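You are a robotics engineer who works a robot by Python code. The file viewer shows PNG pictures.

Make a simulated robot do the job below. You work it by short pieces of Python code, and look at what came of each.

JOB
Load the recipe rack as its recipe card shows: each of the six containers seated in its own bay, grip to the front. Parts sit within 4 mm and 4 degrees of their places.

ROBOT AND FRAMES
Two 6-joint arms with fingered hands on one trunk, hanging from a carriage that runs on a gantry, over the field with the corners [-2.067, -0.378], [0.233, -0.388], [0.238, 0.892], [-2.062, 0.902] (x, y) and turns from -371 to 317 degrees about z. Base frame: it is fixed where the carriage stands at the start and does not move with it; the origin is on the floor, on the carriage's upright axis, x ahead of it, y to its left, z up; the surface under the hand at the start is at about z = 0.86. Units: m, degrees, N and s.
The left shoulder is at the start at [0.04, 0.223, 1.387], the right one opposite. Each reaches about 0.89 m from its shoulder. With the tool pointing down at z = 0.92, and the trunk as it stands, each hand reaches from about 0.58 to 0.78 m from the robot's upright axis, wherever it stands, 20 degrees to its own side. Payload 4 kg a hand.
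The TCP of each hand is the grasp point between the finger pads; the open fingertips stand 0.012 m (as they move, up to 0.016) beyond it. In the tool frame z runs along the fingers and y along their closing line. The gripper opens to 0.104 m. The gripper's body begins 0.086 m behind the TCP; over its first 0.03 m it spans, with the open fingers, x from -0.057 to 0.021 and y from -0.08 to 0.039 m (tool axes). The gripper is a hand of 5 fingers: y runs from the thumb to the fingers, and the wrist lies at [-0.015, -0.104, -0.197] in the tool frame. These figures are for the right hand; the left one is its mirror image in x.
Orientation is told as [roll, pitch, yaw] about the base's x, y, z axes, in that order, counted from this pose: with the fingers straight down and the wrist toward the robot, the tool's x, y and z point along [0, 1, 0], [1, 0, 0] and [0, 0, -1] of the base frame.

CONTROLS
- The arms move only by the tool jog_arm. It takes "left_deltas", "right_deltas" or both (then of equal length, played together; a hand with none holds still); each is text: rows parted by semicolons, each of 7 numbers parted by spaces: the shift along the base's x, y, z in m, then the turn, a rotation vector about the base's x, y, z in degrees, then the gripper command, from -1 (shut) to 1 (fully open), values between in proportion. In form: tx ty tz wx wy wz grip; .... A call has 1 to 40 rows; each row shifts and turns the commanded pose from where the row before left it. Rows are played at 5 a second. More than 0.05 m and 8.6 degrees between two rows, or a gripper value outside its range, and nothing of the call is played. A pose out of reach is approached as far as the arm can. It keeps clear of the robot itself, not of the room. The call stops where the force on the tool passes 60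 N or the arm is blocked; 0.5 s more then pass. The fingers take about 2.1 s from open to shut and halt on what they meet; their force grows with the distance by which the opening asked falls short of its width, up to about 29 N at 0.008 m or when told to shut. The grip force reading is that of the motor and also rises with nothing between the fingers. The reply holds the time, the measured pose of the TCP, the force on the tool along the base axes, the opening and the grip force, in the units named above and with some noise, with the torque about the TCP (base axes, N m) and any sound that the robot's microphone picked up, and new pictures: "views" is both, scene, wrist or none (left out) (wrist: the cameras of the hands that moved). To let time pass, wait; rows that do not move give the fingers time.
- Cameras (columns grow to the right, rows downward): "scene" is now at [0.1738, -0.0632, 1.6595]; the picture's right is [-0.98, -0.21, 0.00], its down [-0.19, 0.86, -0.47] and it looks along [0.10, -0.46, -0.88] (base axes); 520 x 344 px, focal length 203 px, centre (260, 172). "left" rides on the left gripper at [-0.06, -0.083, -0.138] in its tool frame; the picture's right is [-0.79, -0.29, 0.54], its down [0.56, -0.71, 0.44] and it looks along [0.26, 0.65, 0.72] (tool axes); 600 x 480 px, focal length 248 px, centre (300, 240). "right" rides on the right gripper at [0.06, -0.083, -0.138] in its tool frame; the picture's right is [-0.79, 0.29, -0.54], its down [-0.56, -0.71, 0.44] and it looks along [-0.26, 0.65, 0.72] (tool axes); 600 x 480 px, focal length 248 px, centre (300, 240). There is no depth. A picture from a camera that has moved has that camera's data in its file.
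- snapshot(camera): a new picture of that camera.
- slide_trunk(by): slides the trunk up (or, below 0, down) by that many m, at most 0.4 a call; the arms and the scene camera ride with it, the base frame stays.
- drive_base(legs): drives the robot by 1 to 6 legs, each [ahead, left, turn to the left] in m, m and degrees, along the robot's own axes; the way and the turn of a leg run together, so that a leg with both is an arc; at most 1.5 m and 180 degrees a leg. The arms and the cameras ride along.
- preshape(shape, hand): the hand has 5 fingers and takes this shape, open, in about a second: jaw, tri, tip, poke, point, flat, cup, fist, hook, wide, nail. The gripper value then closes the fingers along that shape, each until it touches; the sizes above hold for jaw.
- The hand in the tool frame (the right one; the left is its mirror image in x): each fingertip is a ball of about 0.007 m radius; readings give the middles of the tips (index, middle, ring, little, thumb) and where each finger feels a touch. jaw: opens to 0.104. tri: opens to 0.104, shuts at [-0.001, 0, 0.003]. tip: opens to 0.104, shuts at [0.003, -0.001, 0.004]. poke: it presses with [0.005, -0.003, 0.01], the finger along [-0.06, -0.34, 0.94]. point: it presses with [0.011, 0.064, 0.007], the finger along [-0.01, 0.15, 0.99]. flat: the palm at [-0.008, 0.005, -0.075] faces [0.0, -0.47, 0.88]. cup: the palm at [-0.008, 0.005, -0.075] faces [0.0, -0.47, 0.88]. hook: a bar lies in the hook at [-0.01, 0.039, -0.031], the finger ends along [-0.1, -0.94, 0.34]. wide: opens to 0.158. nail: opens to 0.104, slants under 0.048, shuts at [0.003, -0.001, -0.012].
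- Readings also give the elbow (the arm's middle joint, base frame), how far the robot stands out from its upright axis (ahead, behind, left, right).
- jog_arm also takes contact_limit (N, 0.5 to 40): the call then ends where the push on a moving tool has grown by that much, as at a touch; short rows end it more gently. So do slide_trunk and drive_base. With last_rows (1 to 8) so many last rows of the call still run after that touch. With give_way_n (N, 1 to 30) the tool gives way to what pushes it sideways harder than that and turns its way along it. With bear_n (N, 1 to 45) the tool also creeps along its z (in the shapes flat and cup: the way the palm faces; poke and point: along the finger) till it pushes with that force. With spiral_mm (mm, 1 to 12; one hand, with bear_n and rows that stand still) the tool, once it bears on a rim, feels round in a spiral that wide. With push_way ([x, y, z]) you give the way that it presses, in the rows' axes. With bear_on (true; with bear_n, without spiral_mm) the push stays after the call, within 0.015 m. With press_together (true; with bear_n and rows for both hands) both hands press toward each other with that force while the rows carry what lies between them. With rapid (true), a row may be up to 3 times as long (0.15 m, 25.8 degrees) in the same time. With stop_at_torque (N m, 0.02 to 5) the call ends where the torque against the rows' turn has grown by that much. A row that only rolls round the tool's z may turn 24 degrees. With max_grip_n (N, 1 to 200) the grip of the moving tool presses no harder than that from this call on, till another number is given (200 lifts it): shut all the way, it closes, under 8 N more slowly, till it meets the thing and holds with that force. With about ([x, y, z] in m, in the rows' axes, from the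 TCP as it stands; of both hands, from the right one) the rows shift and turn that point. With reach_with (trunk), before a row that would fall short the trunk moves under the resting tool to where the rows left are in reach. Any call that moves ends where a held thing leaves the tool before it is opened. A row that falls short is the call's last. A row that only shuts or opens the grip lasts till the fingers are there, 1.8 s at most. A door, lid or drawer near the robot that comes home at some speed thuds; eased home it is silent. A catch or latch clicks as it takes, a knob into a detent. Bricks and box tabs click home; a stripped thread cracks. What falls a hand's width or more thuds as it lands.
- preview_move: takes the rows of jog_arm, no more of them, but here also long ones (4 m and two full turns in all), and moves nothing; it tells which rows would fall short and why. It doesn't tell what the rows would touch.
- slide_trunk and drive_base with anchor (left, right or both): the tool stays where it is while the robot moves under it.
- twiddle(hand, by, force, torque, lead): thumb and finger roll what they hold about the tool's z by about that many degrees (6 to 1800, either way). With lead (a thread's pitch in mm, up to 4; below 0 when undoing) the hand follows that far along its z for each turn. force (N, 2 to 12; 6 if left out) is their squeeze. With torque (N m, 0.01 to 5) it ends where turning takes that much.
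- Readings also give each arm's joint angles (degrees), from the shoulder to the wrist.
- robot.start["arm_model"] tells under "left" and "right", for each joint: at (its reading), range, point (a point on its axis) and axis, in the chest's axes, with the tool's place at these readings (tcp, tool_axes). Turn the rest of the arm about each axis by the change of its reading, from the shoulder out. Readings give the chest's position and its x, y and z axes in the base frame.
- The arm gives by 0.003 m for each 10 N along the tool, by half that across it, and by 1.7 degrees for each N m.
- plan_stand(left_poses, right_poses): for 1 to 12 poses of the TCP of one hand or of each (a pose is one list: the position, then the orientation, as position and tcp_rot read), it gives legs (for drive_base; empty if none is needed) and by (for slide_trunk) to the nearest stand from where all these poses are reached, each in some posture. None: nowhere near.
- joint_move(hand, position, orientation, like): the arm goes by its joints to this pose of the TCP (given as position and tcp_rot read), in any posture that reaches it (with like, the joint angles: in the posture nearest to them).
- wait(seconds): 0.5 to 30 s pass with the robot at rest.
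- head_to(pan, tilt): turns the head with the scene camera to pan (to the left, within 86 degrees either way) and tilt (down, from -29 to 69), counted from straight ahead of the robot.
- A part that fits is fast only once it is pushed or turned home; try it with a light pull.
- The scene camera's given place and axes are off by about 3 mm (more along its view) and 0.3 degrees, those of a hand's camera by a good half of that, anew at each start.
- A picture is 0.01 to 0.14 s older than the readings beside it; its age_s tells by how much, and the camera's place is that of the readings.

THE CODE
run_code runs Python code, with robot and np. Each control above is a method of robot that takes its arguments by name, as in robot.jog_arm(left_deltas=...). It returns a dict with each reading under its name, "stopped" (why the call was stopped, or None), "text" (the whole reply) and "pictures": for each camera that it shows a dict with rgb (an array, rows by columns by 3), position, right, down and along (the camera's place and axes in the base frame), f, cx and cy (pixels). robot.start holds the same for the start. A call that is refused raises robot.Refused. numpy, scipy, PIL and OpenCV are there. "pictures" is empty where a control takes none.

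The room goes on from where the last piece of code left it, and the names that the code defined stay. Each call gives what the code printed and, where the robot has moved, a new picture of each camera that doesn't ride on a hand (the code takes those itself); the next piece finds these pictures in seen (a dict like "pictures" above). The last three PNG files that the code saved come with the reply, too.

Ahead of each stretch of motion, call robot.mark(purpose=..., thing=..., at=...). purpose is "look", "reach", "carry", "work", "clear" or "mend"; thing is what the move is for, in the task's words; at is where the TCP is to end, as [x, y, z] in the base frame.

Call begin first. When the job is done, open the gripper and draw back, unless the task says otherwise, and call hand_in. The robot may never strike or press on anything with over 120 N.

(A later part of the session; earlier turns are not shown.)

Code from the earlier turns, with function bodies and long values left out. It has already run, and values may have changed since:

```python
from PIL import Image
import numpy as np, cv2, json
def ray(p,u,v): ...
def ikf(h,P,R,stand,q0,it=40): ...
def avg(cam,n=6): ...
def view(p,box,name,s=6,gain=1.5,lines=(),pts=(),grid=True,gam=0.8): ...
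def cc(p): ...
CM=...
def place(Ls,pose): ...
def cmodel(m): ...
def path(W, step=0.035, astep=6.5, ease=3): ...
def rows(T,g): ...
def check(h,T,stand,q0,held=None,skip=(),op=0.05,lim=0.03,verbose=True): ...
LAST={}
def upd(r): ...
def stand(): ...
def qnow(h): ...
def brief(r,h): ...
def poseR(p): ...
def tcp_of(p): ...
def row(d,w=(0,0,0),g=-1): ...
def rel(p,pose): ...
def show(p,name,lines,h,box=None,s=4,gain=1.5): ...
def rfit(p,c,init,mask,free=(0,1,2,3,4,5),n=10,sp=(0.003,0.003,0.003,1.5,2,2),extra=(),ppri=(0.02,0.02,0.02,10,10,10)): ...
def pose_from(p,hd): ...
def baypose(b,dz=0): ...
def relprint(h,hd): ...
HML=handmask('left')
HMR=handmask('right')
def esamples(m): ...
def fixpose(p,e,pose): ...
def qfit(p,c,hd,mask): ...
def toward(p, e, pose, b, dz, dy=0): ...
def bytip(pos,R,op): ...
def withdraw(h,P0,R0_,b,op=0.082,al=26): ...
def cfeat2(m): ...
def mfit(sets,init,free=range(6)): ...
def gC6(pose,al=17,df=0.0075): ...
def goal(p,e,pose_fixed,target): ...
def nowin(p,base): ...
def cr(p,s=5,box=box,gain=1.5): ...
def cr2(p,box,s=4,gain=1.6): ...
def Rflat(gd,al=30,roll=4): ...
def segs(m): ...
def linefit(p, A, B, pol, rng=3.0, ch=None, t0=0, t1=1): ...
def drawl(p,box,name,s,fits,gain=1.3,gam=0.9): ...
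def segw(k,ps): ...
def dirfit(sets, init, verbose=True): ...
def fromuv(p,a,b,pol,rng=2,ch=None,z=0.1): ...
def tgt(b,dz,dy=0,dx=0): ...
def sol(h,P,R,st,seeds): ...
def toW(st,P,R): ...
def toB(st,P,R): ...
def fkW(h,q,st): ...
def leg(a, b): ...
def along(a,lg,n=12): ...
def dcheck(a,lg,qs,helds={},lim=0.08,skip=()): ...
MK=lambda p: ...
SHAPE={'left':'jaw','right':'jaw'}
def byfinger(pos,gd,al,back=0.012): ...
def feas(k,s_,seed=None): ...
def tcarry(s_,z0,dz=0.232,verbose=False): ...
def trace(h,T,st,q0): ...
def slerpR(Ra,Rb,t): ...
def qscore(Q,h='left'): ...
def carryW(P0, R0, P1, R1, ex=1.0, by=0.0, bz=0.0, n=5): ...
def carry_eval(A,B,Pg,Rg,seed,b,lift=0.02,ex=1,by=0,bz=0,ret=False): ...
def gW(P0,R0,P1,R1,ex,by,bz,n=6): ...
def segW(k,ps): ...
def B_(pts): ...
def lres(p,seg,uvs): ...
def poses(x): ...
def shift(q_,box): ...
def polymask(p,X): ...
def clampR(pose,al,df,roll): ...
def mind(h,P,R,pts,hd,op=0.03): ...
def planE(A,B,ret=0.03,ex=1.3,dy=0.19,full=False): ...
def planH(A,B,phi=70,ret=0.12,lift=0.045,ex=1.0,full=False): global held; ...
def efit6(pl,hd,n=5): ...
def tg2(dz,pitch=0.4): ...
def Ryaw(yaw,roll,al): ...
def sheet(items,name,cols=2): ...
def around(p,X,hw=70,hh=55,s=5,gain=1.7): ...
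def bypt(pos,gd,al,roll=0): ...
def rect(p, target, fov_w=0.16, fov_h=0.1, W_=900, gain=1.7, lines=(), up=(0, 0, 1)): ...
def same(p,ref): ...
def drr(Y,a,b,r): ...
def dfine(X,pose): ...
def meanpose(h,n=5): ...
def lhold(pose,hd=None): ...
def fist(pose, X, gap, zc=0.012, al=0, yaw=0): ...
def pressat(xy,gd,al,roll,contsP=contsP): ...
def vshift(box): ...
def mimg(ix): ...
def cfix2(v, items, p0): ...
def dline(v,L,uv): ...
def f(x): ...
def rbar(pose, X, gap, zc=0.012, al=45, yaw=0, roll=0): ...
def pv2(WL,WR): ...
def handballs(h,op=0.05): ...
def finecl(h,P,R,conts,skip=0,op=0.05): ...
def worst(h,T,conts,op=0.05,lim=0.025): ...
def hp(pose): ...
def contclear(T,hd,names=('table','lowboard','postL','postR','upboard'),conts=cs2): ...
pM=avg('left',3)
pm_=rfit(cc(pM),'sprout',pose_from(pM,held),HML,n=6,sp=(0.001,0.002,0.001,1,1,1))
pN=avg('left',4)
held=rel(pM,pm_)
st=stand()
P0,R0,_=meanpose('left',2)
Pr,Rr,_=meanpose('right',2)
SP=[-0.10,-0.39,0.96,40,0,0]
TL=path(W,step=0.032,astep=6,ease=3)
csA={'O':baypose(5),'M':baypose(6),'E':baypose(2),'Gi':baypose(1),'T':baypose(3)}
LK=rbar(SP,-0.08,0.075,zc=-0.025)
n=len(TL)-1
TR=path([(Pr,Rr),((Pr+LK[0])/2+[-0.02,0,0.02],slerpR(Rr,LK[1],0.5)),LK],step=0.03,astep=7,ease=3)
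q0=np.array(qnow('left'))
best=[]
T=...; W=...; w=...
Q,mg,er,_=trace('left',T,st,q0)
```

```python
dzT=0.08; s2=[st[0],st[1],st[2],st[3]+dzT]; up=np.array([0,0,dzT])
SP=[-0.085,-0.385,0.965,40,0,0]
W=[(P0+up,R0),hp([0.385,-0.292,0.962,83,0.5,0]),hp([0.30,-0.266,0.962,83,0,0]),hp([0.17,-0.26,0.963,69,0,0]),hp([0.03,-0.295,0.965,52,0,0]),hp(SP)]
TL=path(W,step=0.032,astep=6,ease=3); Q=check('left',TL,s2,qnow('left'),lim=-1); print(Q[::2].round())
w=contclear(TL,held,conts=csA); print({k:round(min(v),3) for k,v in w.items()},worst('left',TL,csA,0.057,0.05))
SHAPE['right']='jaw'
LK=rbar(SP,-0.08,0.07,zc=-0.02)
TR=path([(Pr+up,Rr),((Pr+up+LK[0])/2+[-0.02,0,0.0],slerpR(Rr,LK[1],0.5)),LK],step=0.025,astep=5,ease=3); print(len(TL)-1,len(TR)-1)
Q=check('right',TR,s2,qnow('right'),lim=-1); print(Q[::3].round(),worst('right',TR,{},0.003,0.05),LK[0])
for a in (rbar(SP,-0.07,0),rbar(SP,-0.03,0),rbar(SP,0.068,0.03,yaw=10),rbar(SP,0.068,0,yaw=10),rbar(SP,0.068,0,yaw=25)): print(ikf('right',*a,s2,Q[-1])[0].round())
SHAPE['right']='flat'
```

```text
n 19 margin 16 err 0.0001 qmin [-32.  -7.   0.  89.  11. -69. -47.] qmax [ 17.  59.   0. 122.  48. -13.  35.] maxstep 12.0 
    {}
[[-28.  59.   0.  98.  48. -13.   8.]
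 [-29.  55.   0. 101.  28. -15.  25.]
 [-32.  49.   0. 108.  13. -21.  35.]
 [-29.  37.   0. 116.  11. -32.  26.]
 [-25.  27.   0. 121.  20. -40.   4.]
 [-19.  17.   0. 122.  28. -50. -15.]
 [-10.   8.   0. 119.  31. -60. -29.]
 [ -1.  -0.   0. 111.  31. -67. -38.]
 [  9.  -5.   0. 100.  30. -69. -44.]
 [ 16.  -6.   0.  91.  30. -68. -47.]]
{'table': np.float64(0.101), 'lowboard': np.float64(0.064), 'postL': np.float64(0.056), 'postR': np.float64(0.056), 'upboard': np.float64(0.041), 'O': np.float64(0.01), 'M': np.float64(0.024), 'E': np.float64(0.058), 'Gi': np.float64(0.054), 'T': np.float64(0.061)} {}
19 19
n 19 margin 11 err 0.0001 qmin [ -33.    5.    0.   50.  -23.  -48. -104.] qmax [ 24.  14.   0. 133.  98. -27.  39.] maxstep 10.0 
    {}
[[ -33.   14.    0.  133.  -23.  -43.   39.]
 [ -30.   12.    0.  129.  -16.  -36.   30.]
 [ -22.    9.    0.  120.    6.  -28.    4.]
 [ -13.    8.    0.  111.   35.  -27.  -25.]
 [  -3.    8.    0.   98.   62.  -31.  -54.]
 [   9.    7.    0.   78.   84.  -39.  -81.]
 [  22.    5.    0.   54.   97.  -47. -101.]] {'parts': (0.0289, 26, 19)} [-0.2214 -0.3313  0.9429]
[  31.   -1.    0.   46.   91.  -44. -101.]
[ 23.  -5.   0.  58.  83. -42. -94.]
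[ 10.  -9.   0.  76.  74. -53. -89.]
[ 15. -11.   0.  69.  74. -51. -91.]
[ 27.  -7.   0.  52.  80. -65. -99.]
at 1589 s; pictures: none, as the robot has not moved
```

```python
robot.mark(purpose='mend',thing='bean sprouts container, held for the right hand to push the protruding sprouts back in',at=hp(SP)[0].round(4).tolist())
r=upd(robot.slide_trunk(by=0.08)); print(r['stopped'],stand())
r=upd(robot.preshape(shape='jaw',hand='right')); SHAPE['right']='jaw'; print(r['stopped'])
st=stand(); P0,R0,_=meanpose('left',2); Pr,Rr,_=meanpose('right',2)
W=[(P0,R0),hp([0.385,-0.285,0.962,83,0.5,0]),hp([0.30,-0.258,0.962,83,0,0]),hp([0.17,-0.255,0.963,69,0,0]),hp([0.03,-0.295,0.965,52,0,0]),hp(SP)]
TL=path(W,step=0.03,astep=6,ease=3); TR=path([(Pr,Rr),((Pr+LK[0])/2+[-0.02,0,0.0],slerpR(Rr,LK[1],0.5)),LK],step=0.026,astep=5.3,ease=3)
while len(TR)<len(TL): TR=[TR[0]]+TR
while len(TL)<len(TR): TL=TL+[TL[-1]]
Q=check('left',TL,st,qnow('left'),lim=-1); w=contclear(TL,held,conts=csA); print({k:round(min(v),3) for k,v in w.items()})
t=robot.preview_move(left_deltas=rows(TL,-1),right_deltas=rows(TR,-0.96))['text'].split('\n')[0]; print(t)
assert t.startswith('every row')
r=upd(robot.jog_arm(left_deltas=rows(TL,-1),right_deltas=rows(TR,-0.96))); brief(r,'left'); brief(r,'right')
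pO=avg('left',4); pP=avg('right',4)
po_=rfit(cc(pO),'sprout',pose_from(pO,held),HML,n=3,sp=(0.001,0.001,0.001,0.5,0.5,0.5)); relprint('left',rel(pO,po_))
view(cc(pP),(0,80,400,400),'a.png',4,1.6,place(cmodel(CM),po_))
view(cc(pO),(240,100,520,380),'b.png',4,1.7)
```

```text
None [-0.0602, 0.2716, -95.50307293783432, 1.4805]
None
n 21 margin 16 err 0.0001 qmin [-35.  -7.   0.  90.   6. -69. -47.] qmax [ 17.  61.   0. 124.  46. -11.  43.] maxstep 12.0 
    {}
{'table': np.float64(0.101), 'lowboard': np.float64(0.065), 'postL': np.float64(0.056), 'postR': np.float64(0.06), 'upboard': np.float64(0.041), 'O': np.float64(0.017), 'M': np.float64(0.029), 'E': np.float64(0.058), 'Gi': np.float64(0.053), 'T': np.float64(0.062)}
every row is in reach
stopped None | t 1600.6 {'position': [-0.0044, -0.3189, 1.0244], 'tcp_rot': [0.6, -15.7, -140.4], 'contact_force': [0.5, 0.4, -2.0], 'wrist_torque': [0.18, -0.15, 0.2], 'opening': 0.0467, 'grip_force': 26.2, 'shape': 'jaw', 'fingertips': [[-0.009, 0.0352, 0.0044], [0.0105, 0.035, 0.0042], [0.029, 0.0354, 0.0], [0.0485, 0.0275, -0.012], [-0.0009, -0.0317, 0.0026]], 'touch': [[-0.0084, 0.0307, 0.0047], [0.0102, 0.0295, 0.0035], [0.0295, 0.0296, -0.0012], None, [-0.0004, -0.0282, 0.0051]], 'joint angles': [16.8, -6.8, 0.0, 89.5, 30.1, -67.9, -47.0], "joints allow a turn about the tool's z of": [130.0, -10.0]}
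["left joints allow a turn about the tool's z of: [130.0, -10.0]", "right joints allow a turn about the tool's z of: [40.0, -20.0]"]
stopped None | t 1600.6 {'position': [-0.22, -0.3327, 0.942], 'tcp_rot': [0.0, -45.0, -50.2], 'contact_force': [0.0, 0.0, 0.3], 'wrist_torque': [-0.04, -0.01, 0.0], 'opening': 0.0031, 'grip_force': 0.1, 'shape': 'jaw', 'fingertips': [[0.006, 0.0076, 0.0044], [-0.0107, 0.0081, 0.0034], [-0.0269, 0.0091, 0.0006], [-0.0449, 0.0103, -0.0124], [0.0, -0.0094, 0.0031]], 'joint angles': [24.0, 4.7, 0.0, 49.9, 98.1, -47.9, -104.4], "joints allow a turn about the tool's z of": [40.0, -20.0]}
["left joints allow a turn about the tool's z of: [130.0, -10.0]", "right joints allow a turn about the tool's z of: [40.0, -20.0]"]
  fit sprout [-0.0898 -0.3993  0.9651 42.662   4.607  -0.1896] score 34
  in hand: s -0.0173 side 0.0005 d 0.0045 | yaw 3.1 pitch 5.7 roll 0.4
at 1606 s; pictures: scene, a.png, b.png
```

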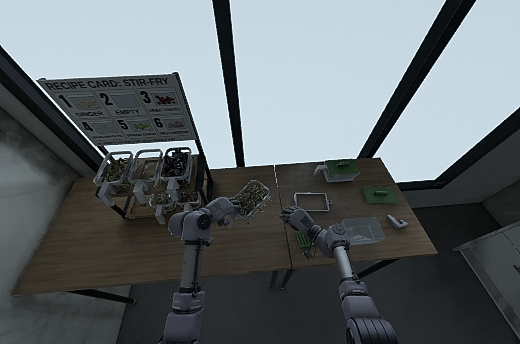

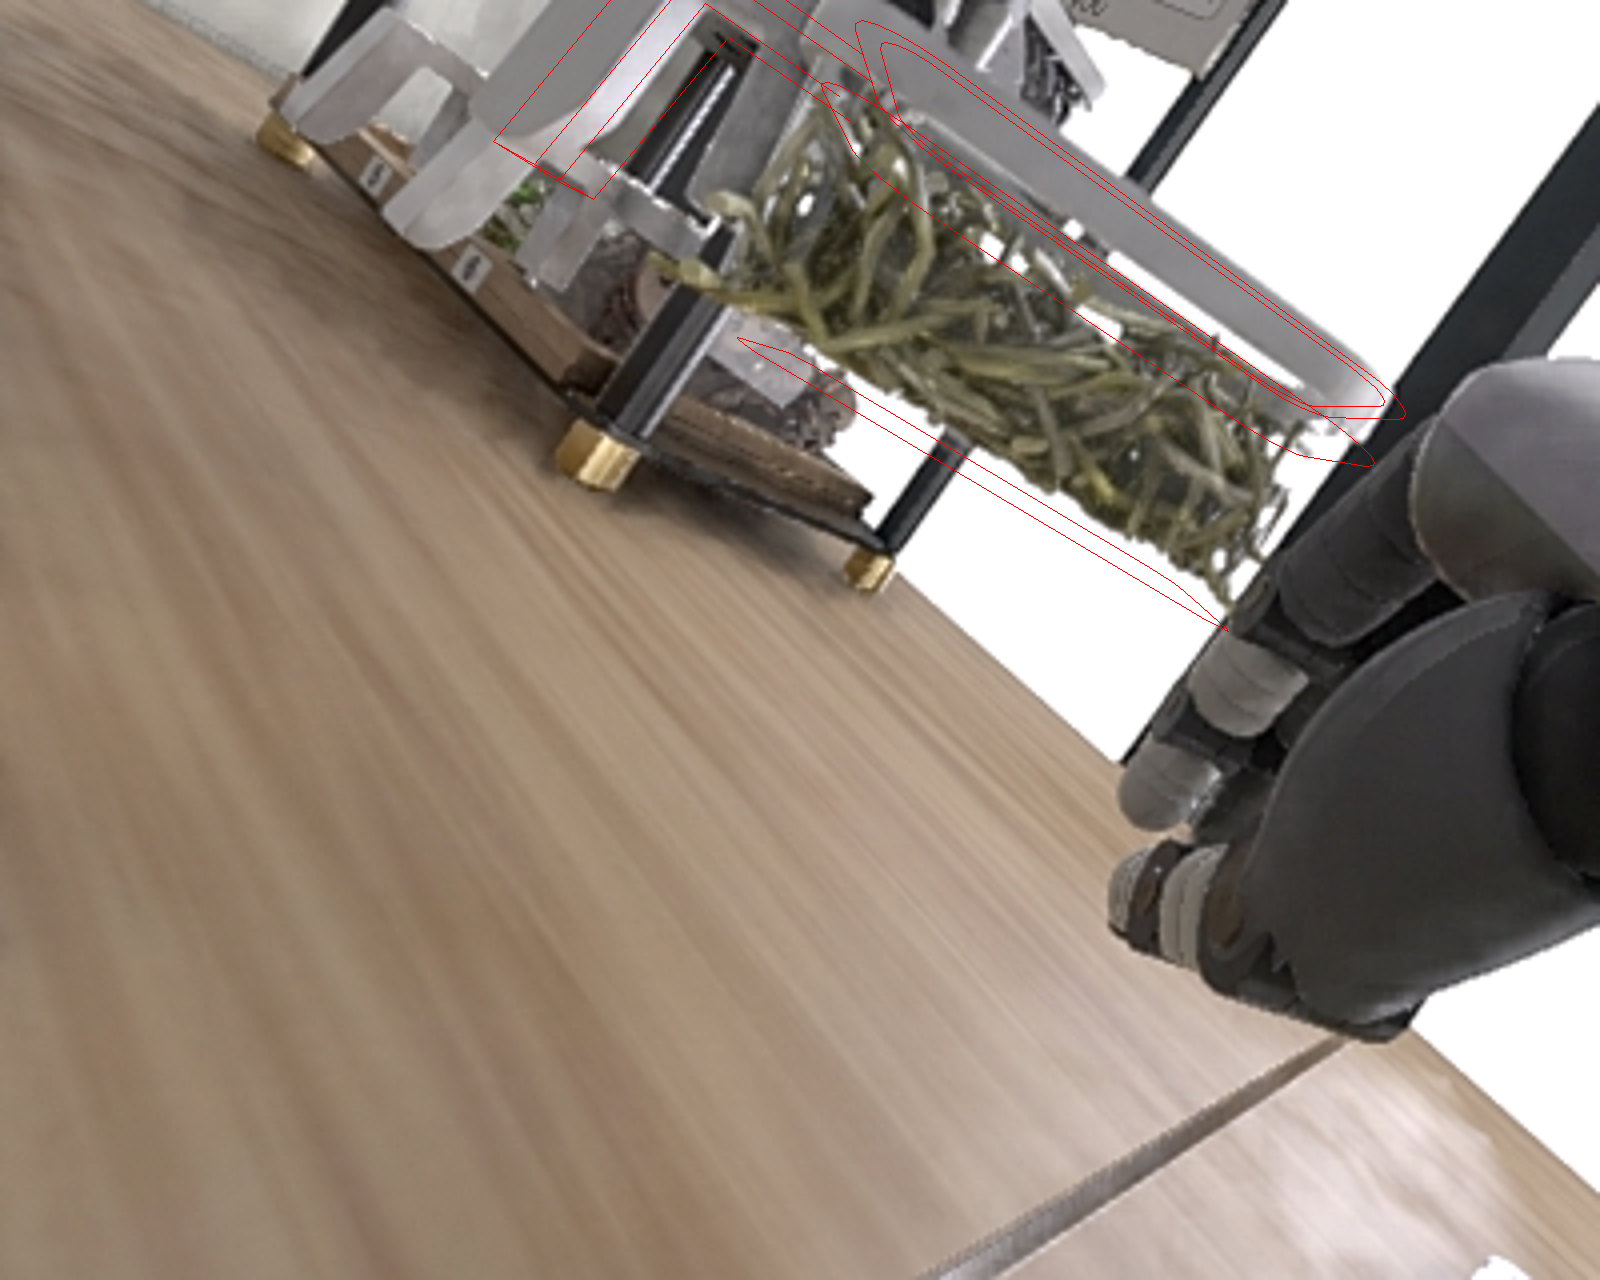

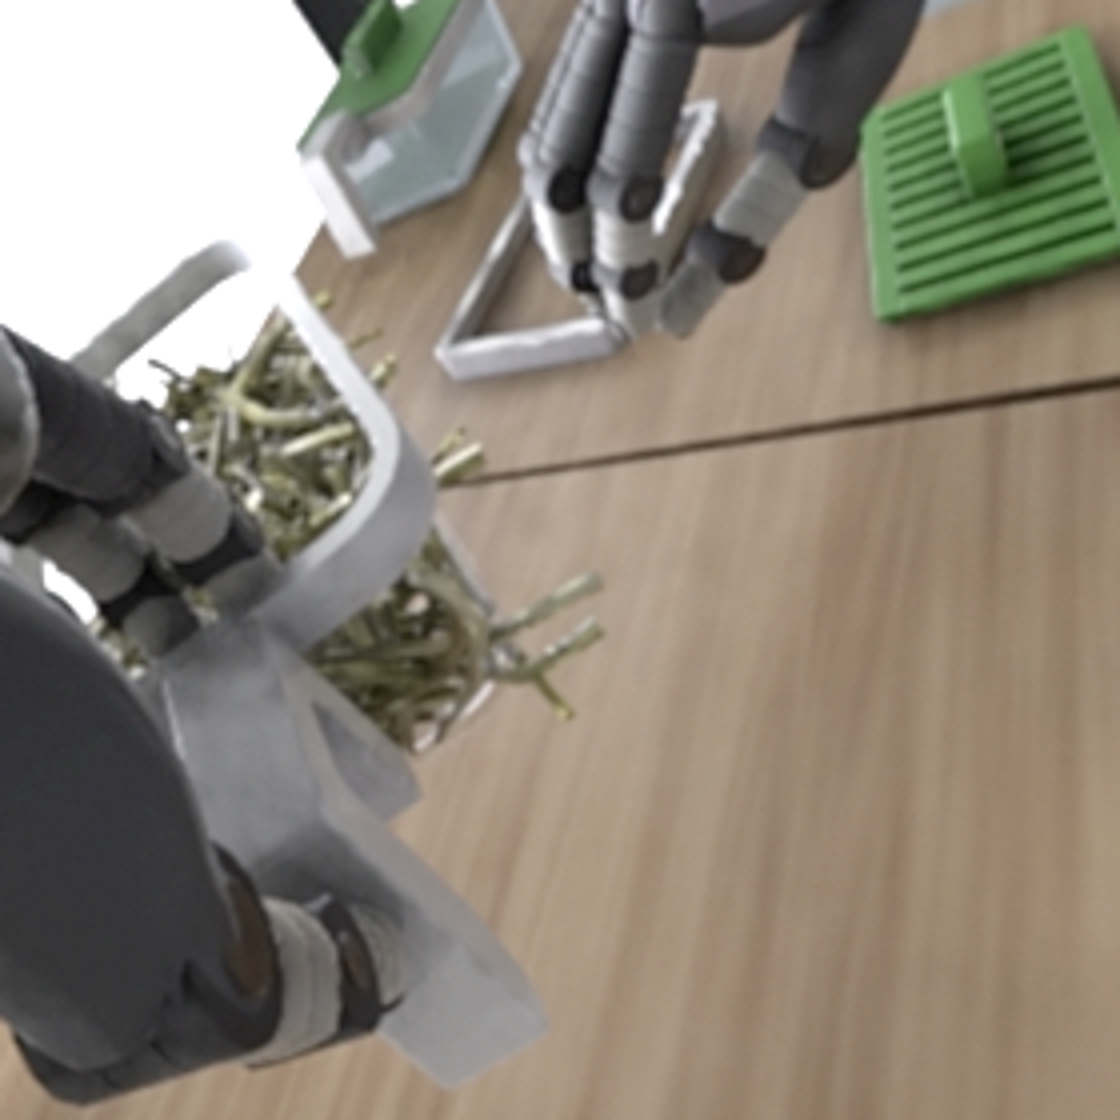

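```python
pO=avg('left',4); pP=avg('right',4); init=pose_from(pO,held); print(init.round(4))
po_=rfit(cc(pO),'sprout',init,HML,n=6,sp=(0.001,0.001,0.001,0.7,0.7,0.5),extra=[(cc(pP),'sprout',HMR)],ppri=(0.004,0.004,0.004,3,3,2)); relprint('left',rel(pO,po_))
sheet([cr2(p,(270,140,420,380),4,1.6) for p in (pM,pN,pO)],'a.png',3)
Ls=place(cmodel(CM),po_); Cc=lambda v:poseR(po_)@np.array(v)+po_[:3]
vP=rect(cc(pP),Cc([0.015,0.044,0.03]),0.24,0.12,1800,1.6,Ls); Image.fromarray(vP['rgb']).save('b.png')
vP=rect(cc(pP),Cc([0.015,0.044,0.03]),0.24,0.12,1800,1.9); Image.fromarray(vP['rgb']).save('c.png')
```

```text
[-0.0856 -0.3842  0.9653 39.9027 -0.0314  0.0396]
  fit sprout [-0.084  -0.3955  0.969  42.6646  4.3943 -2.9296] score 71
  in hand: s -0.0222 side 0.0009 d 0.0096 | yaw 3.3 pitch 5.4 roll -2.3
at 1614 s; pictures: a.png, b.png, c.png
```

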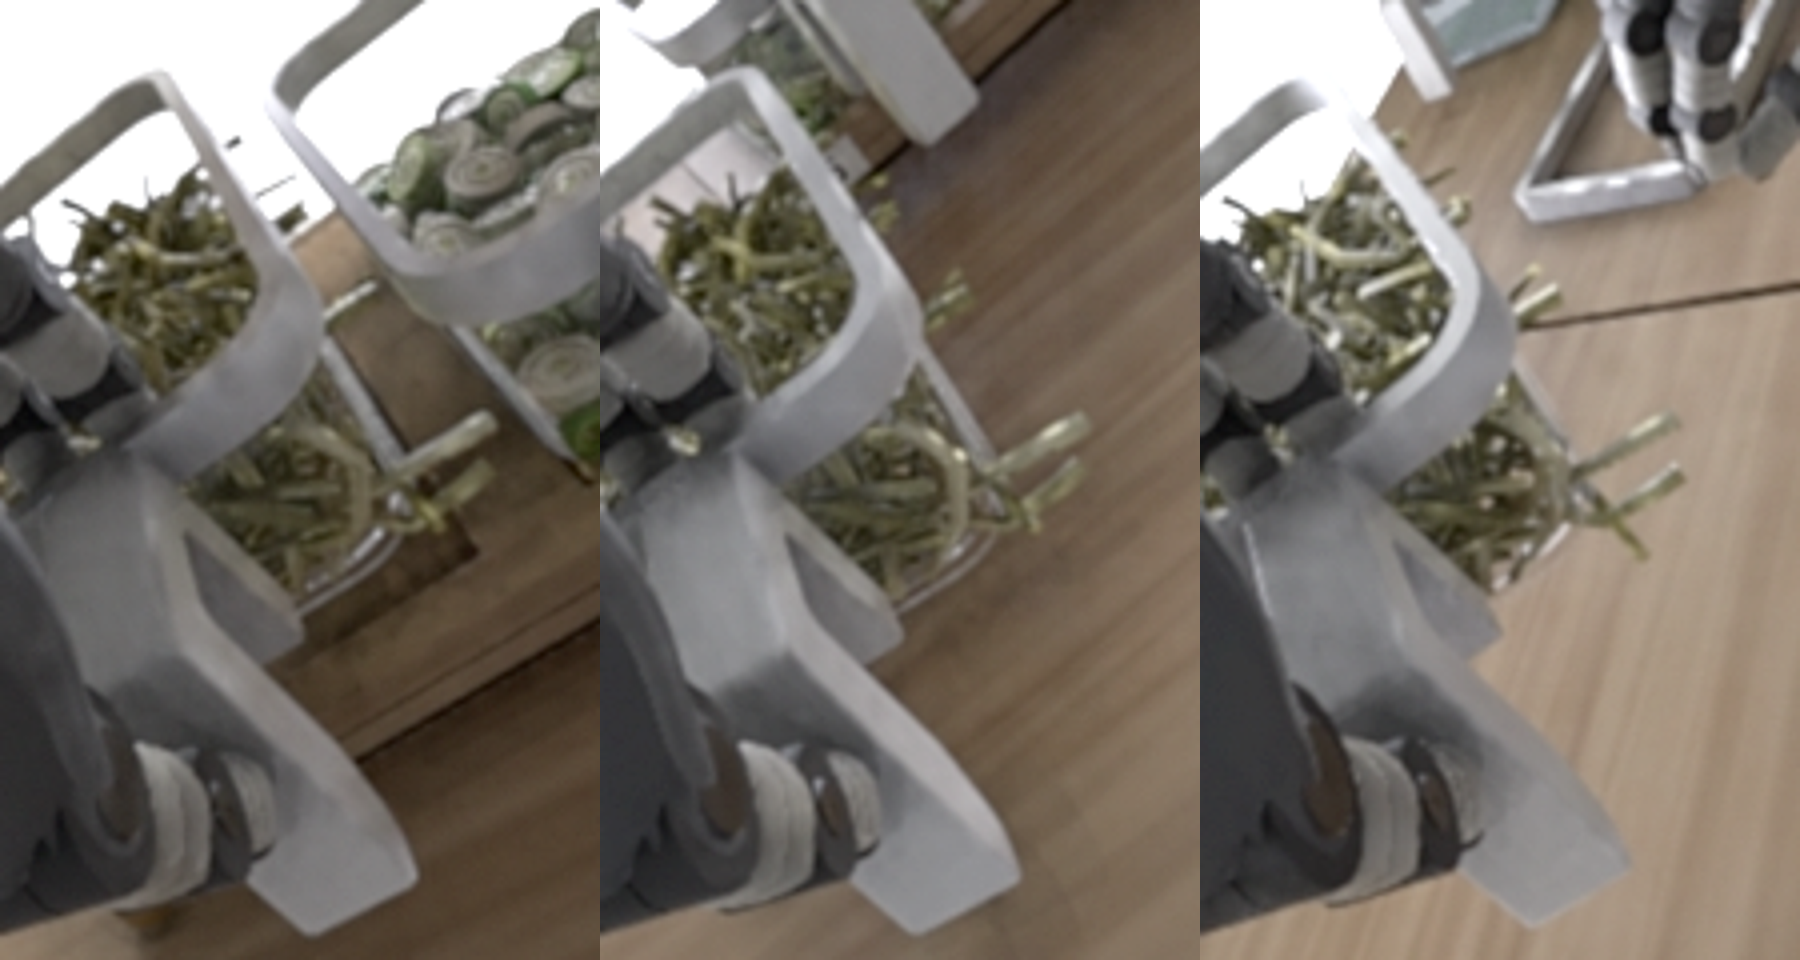

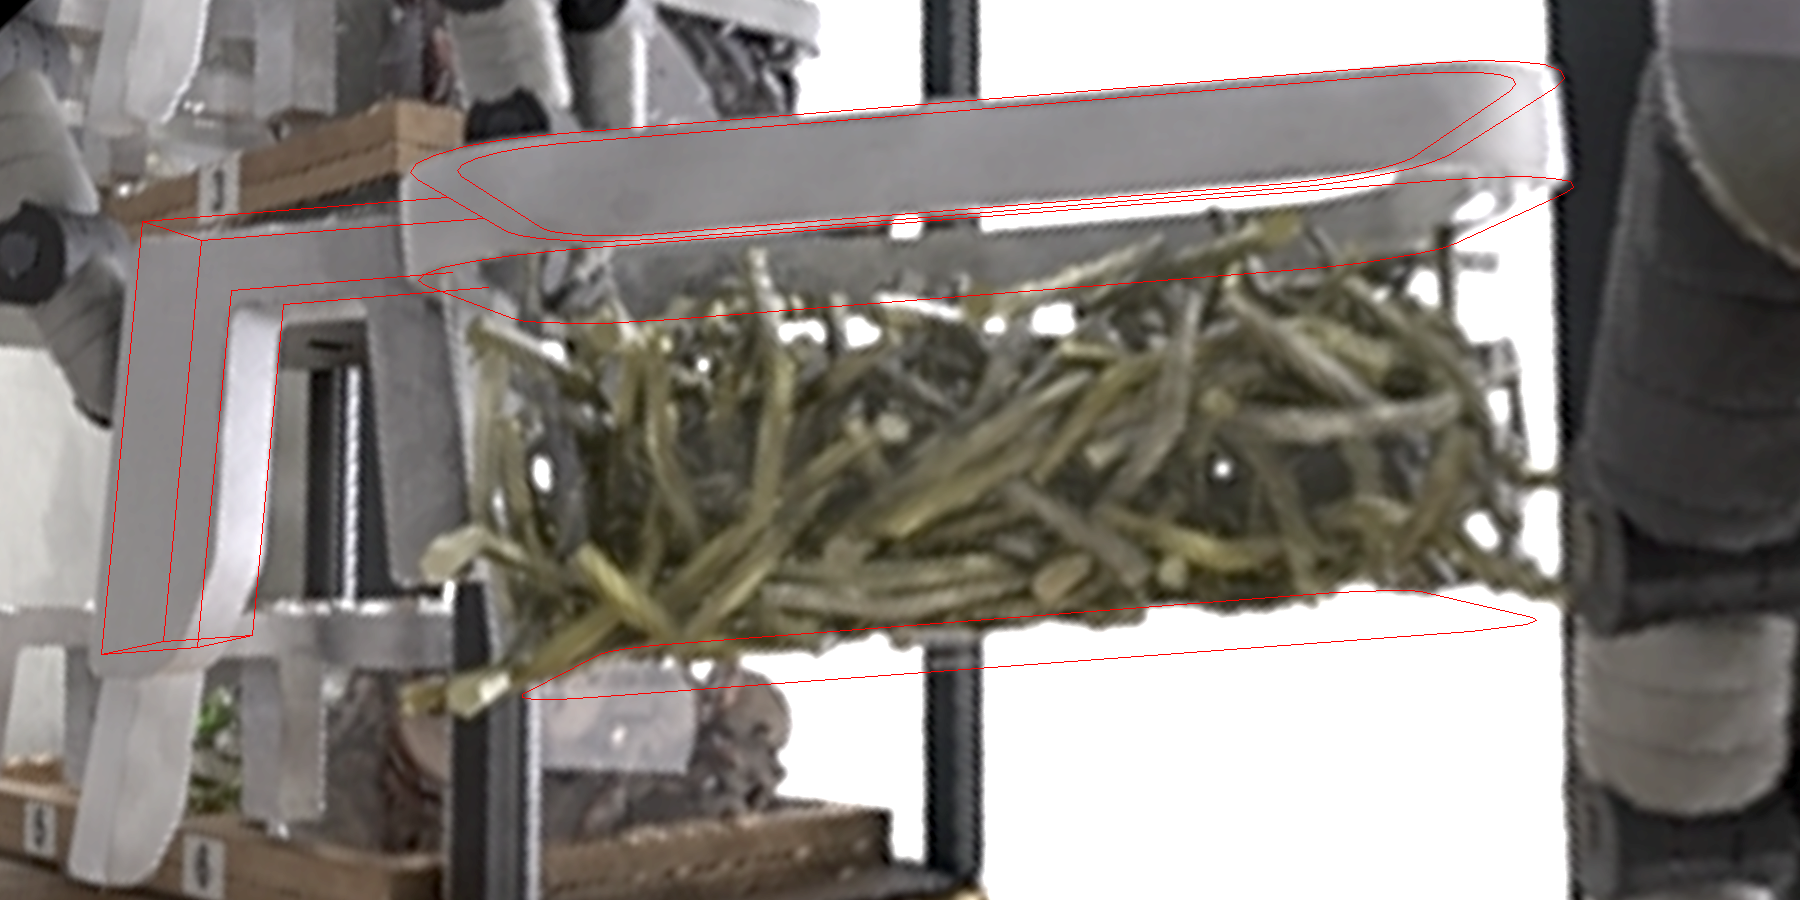

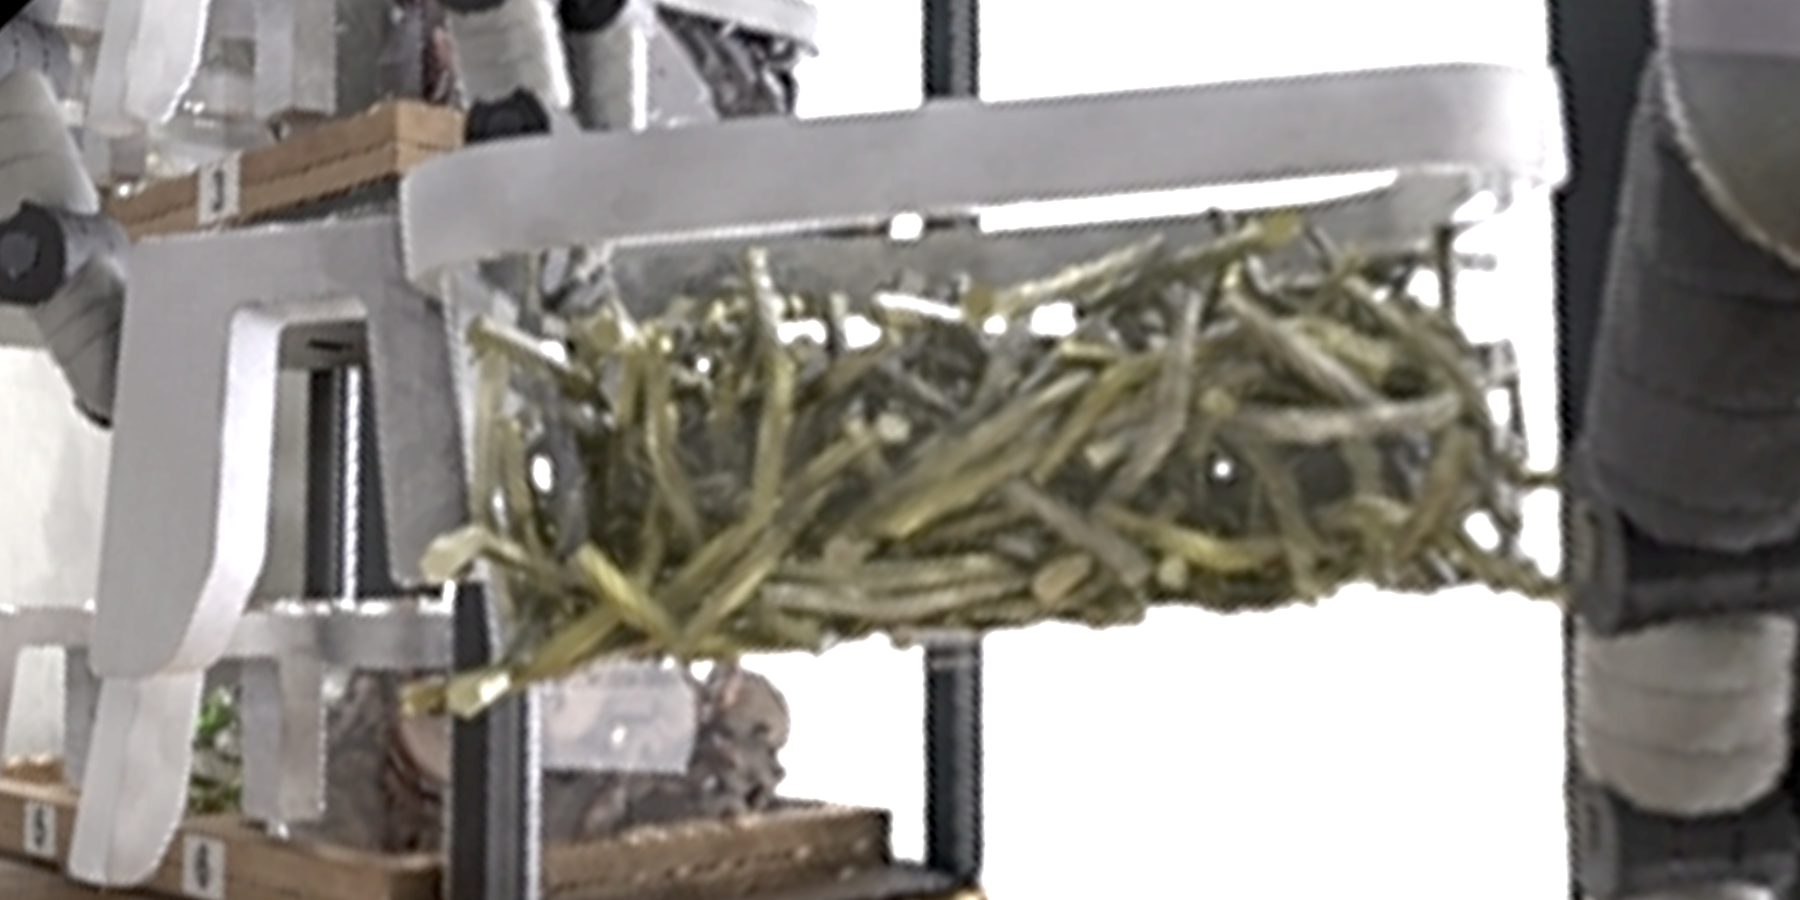

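```python
held=rel(pO,po_); P0,R0=tcp_of(pO)
tips=np.array(LAST['left_fingertips']); print((((tips@R0.T+P0)-np.array(po_[:3]))@poseR(po_)-[CM['L']/2+CM['hl'],0,CM['H']]).round(4))
SP=[-0.07,-0.385,0.86,41,0,0]
T=path([(P0,R0),hp([-0.072,-0.386,0.90,41,0.5,0]),hp([-0.07,-0.385,0.872,41,0,0])],step=0.025,astep=3,ease=2)
robot.mark(purpose='mend',thing='bean sprouts container, set on the table as it creeps in the grip',at=hp(SP)[0].round(4).tolist())
r=upd(robot.jog_arm(left_deltas=rows(T,-1)))
r=upd(robot.jog_arm(left_deltas='; '.join([row([0,0,-0.004])]*5),contact_limit=3)); brief(r,'left')
pO=avg('left',3); pP=avg('right',3)
po_=rfit(cc(pO),'sprout',SP,HML,n=6,sp=(0.002,0.002,0.001,1,1,1),extra=[(cc(pP),'sprout',HMR)],ppri=(0.006,0.006,0.004,3,3,2)); relprint('left',rel(pO,po_))
P,R=tcp_of(pO); print((((np.array(LAST['left_fingertips'])@R.T+P)-np.array(po_[:3]))@poseR(po_)-[CM['L']/2+CM['hl'],0,CM['H']]).round(4))
Ls=place(cmodel(CM),po_); Cc=lambda v:poseR(po_)@np.array(v)+po_[:3]
Image.fromarray(rect(cc(pP),Cc([0.015,0.044,0.03]),0.24,0.14,1600,1.8,Ls)['rgb']).save('a.png')
show(pO,'b.png',Ls,'left',box=(240,120,480,400),s=4)
```

```text
[[-0.057   0.0118 -0.0064]
 [-0.0578 -0.0076 -0.0071]
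 [-0.0585 -0.0263 -0.0037]
 [-0.0494 -0.0468  0.0055]
 [ 0.0084  0.0005 -0.0185]]
stopped stopped in row 5 (left hand): the force on the tool changed by as much as was asked; the commanded pose now lies on the row's line, as far along as the tool got | t 1617.8 {'position': [0.0107, -0.316, 0.9244], 'tcp_rot': [-2.6, -11.7, -142.0], 'contact_force': [-1.1, 0.7, -2.5], 'wrist_torque': [0.12, -0.18, 0.22], 'opening': 0.0459, 'grip_force': 26.1, 'shape': 'jaw', 'fingertips': [[-0.009, 0.0352, 0.0044], [0.01, 0.0332, 0.0039], [0.0288, 0.034, -0.0005], [0.0485, 0.0275, -0.012], [-0.0009, -0.0317, 0.0026]], 'touch': [[-0.0097, 0.0311, 0.0046], [0.0101, 0.0297, 0.0033], [0.0279, 0.0288, 0.0001], [0.0534, 0.0297, -0.0056], [-0.0002, -0.028, 0.0048]], 'joint angles': [20.8, -3.0, 0.0, 68.1, 37.9, -59.0, -56.7], "joints allow a turn about the tool's z of": [40.0, -30.0]}
["left joints allow a turn about the tool's z of: [40.0, -30.0]", "stopped in row 5 (left hand): the force on the tool changed by as much as was asked; the commanded pose now lies on the row's line, as far along as the tool got"]
  fit sprout [-0.0692 -0.386   0.8592 42.2992  1.2984  1.2891] score 84
  in hand: s -0.0244 side -0.0003 d 0.0073 | yaw 4.8 pitch 6.8 roll -0.9
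[[-0.0589  0.0115 -0.0051]
 [-0.0585 -0.0076 -0.0055]
 [-0.06   -0.0264 -0.0015]
 [-0.0533 -0.047   0.0082]
 [ 0.0063 -0.0018 -0.0155]]
at 1622 s; pictures: scene, a.png, b.png
```

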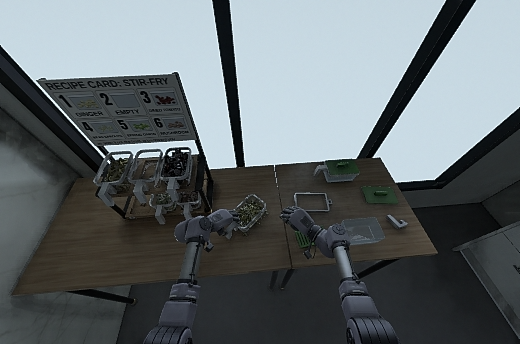

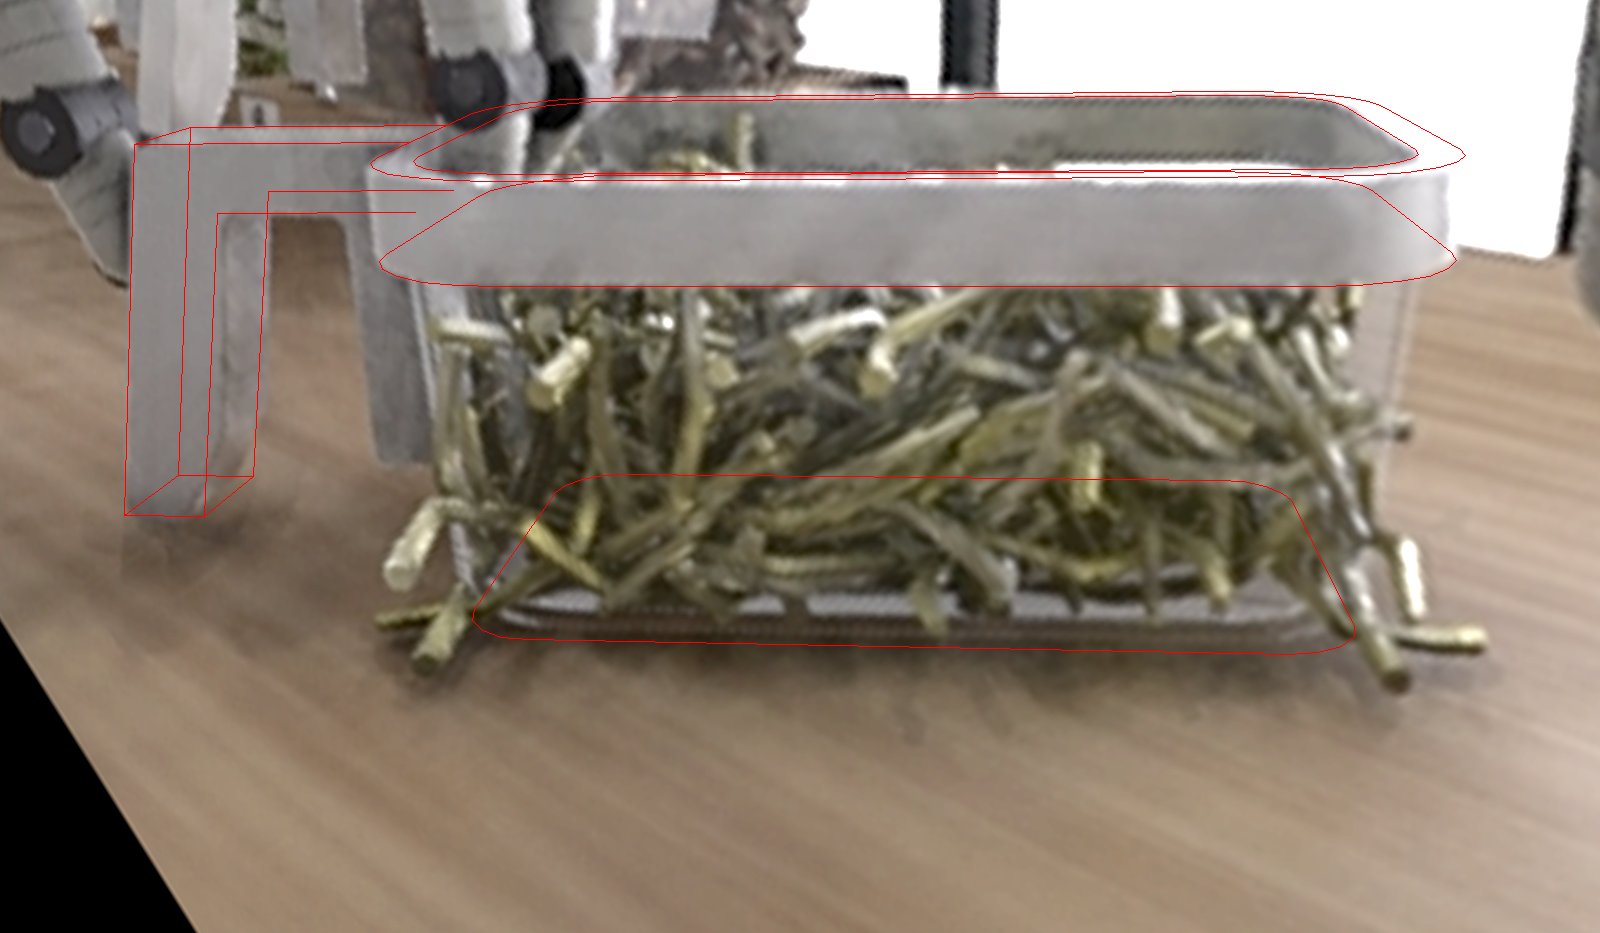

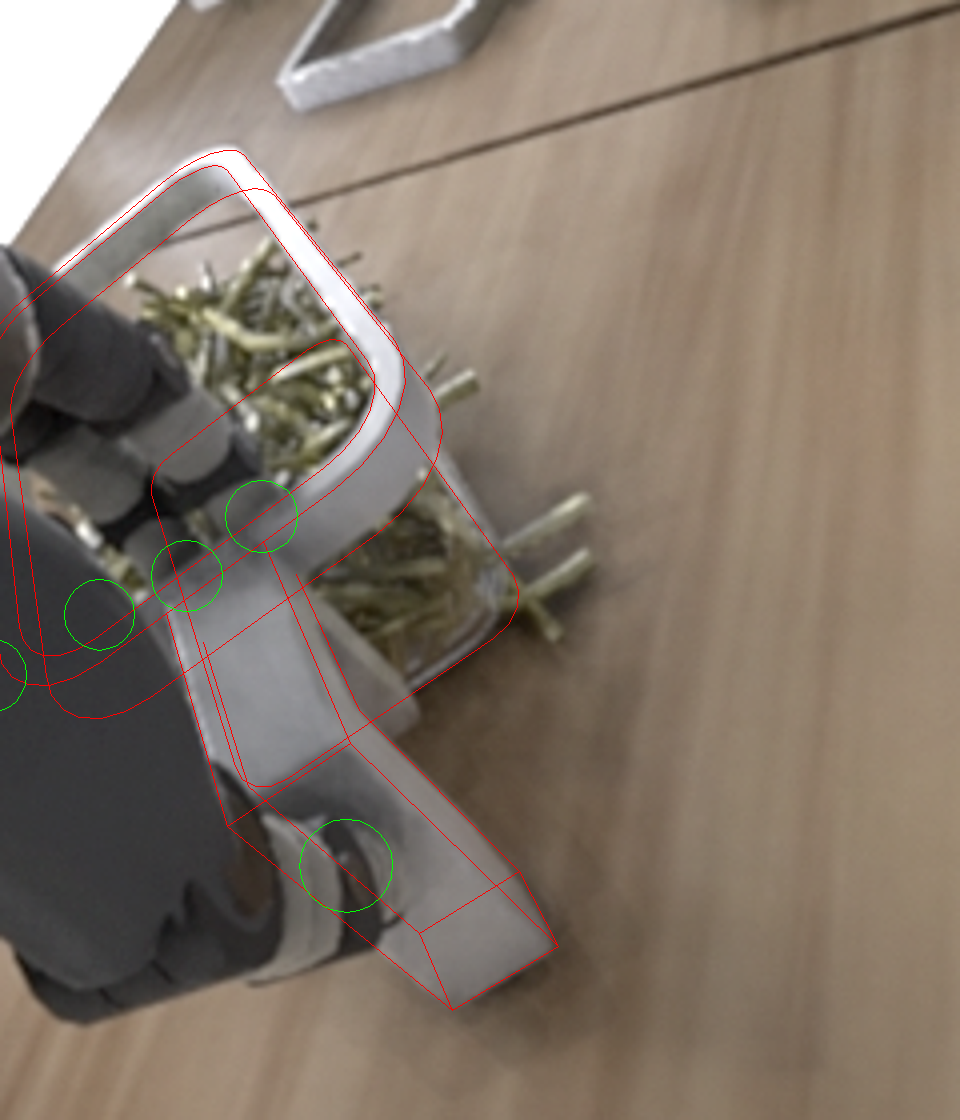

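```python
vAir=vP; poAir=np.array([-0.084,-0.3955,0.969,42.6646,4.3943,-2.9296])
vTab=rect(cc(pP),Cc([0.015,0.044,0.03]),0.24,0.14,1600,1.8); poTab=np.array(po_); vL=cc(pO)
def cray(v,ps,uv):
    o,d=ray(v,*uv); R=poseR(ps); return R.T@(o-ps[:3]),R.T@d/np.linalg.norm(d)
def tri(rs):
    A=sum(np.eye(3)-np.outer(d,d) for o,d in rs); b=sum((np.eye(3)-np.outer(d,d))@o for o,d in rs); x=np.linalg.solve(A,b)
    return x,max(np.linalg.norm(np.cross(x-o,d)) for o,d in rs)
L_=lambda x,y:(240+x/4,120+y/4)
for n,a,b,c in (('F1',(408,700),(378,620),L_(556,640)),('F2',(460,697),(424,660),L_(590,558)),('F3',(433,562),(397,577),L_(586,502)),('M1',(1043,587),(930,625),L_(472,378)),('M3',(1172,572),(1217,600),None),('B2',(1560,590),(1484,640),None)):
    rs=[cray(vTab,poTab,b),cray(vAir,poAir,a)]; x,e=tri(rs); s='%s %s %.4f'%(n,x.round(4),e)
    if c: x,e=tri([rs[0],cray(vL,poTab,c)]); s+='  with left: %s %.4f'%(x.round(4),e)
    print(s)
for n,uv in dict(B1=(1397,687),B1root=(1350,600),B2=(1484,640),B3=(1414,612),M2=(992,607),M3=(1217,602)).items():
    o,d=cray(vTab,poTab,uv); print(n,[(o+d*(y-o[1])/d[1]).round(3).tolist() for y in (0.035,0.044,0.052,0.06)])
r=upd(robot.jog_arm(left_deltas=row([0,0,-0.002],(0,0,0)))); brief(r,'left')
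pS=avg('scene',6); view(pS,(215,180,295,250),'b.png',14,1.8)
```

```text
F1 [0.0849 0.038  0.0012] 0.0001  with left: [0.0831 0.0416 0.0031] 0.0004
F2 [0.0722 0.0565 0.0028] 0.0007  with left: [0.0706 0.0582 0.0037] 0.0003
F3 [0.0715 0.0669 0.0204] 0.0007  with left: [0.071  0.0642 0.0198] 0.0008
M1 [-0.0033  0.0579  0.0109] 0.0016  with left: [-0.0024  0.0632  0.0095] 0.0040
M3 [-0.0326  0.0513  0.0123] 0.0137
B2 [-0.0801  0.0397  0.0036] 0.0077
B1 [[-0.077, 0.035, -0.008], [-0.075, 0.044, -0.004], [-0.073, 0.052, -0.0], [-0.071, 0.06, 0.003]]
B1root [[-0.069, 0.035, 0.006], [-0.067, 0.044, 0.01], [-0.065, 0.052, 0.013], [-0.063, 0.06, 0.016]]
B2 [[-0.09, 0.035, -0.0], [-0.087, 0.044, 0.004], [-0.084, 0.052, 0.007], [-0.082, 0.06, 0.011]]
B3 [[-0.079, 0.035, 0.004], [-0.076, 0.044, 0.008], [-0.074, 0.052, 0.011], [-0.072, 0.06, 0.015]]
M2 [[-0.014, 0.035, 0.004], [-0.014, 0.044, 0.008], [-0.014, 0.052, 0.011], [-0.014, 0.06, 0.014]]
M3 [[-0.049, 0.035, 0.006], [-0.048, 0.044, 0.009], [-0.046, 0.052, 0.012], [-0.045, 0.06, 0.016]]
stopped None | t 1626.4 {'position': [0.011, -0.3159, 0.9242], 'tcp_rot': [-2.7, -11.9, -141.9], 'contact_force': [-0.8, 2.3, 2.0], 'wrist_torque': [0.0, -0.18, 0.16], 'opening': 0.0459, 'grip_force': 26.2, 'shape': 'jaw', 'fingertips': [[-0.009, 0.0352, 0.0044], [0.01, 0.0332, 0.0039], [0.0288, 0.034, -0.0005], [0.0485, 0.0275, -0.012], [-0.0002, -0.0312, 0.0034]], 'touch': [[-0.009, 0.0315, 0.0042], [0.0106, 0.0302, 0.0047], [0.0278, 0.0273, 0.0005], [0.0525, 0.029, -0.0056], [-0.0007, -0.0262, 0.0052]], 'joint angles': [20.7, -2.9, 0.0, 68.1, 38.2, -58.9, -56.9], "joints allow a turn about the tool's z of": [40.0, -30.0]}
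["left joints allow a turn about the tool's z of: [40.0, -30.0]"]
at 1630 s; pictures: scene, b.png
```

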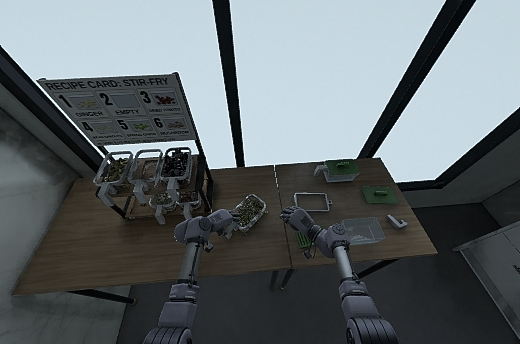

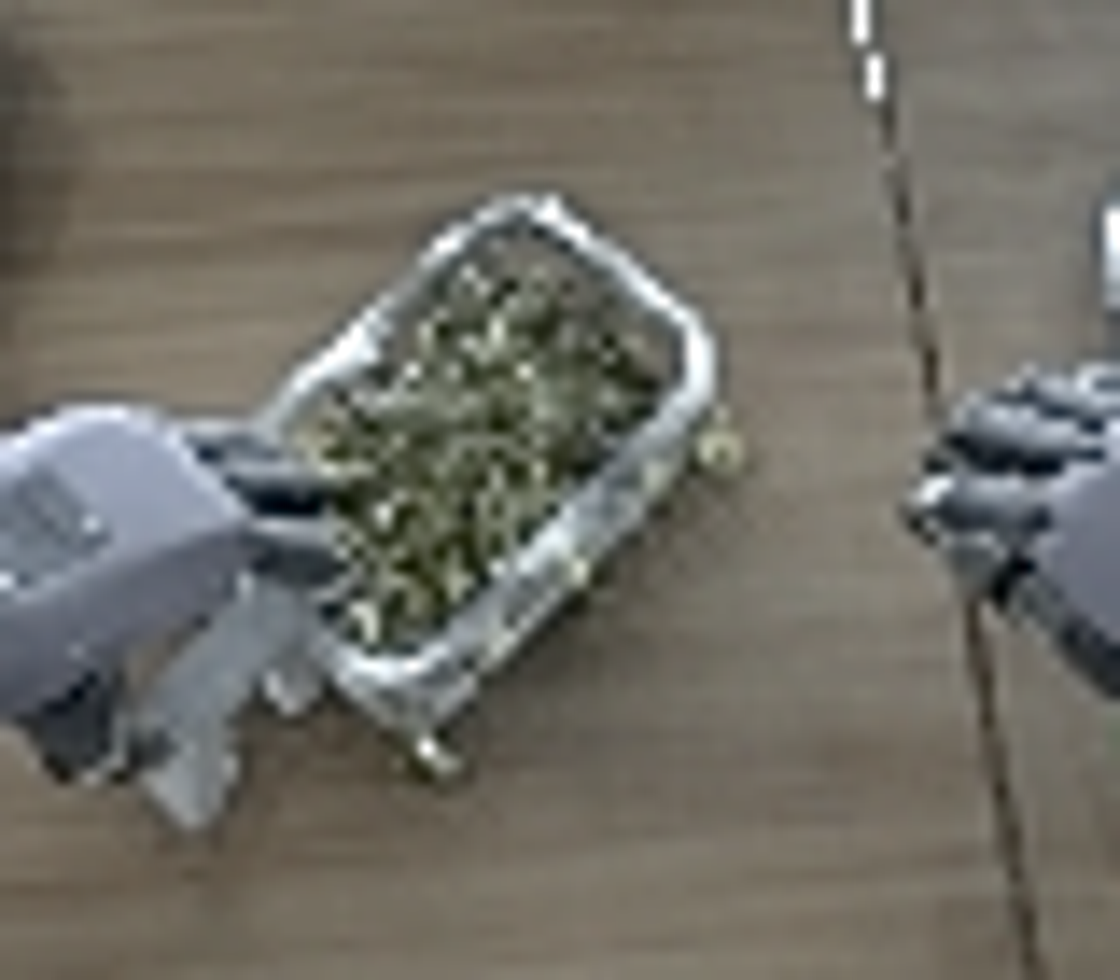

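```python
r=upd(robot.preshape(shape='poke',hand='right')); brief(r,'right'); SHAPE['right']='poke'
pP=avg('right',3); pO=avg('left',3)
view(cc(pP),(100,150,450,420),'a.png',4,1.7)
view(cc(pO),(330,60,560,260),'b.png',5,1.7)
```

```text
stopped None | t 1636.2 {'position': [-0.2211, -0.3331, 0.942], 'tcp_rot': [0.0, -44.8, -50.3], 'contact_force': [-0.5, -1.0, 0.3], 'wrist_torque': [0.02, 0.02, 0.0], 'opening': 0.0002, 'grip_force': 0.0, 'shape': 'poke', 'fingertips': [[0.006, 0.005, 0.0048], [-0.0096, -0.0036, -0.0421], [-0.0256, -0.0064, -0.0498], [-0.0417, -0.009, -0.0568], [0.0114, 0.0017, -0.0366]], 'joint angles': [24.0, 4.7, 0.0, 50.0, 98.0, -47.9, -104.2]}
at 1640 s; pictures: scene, a.png, b.png
```

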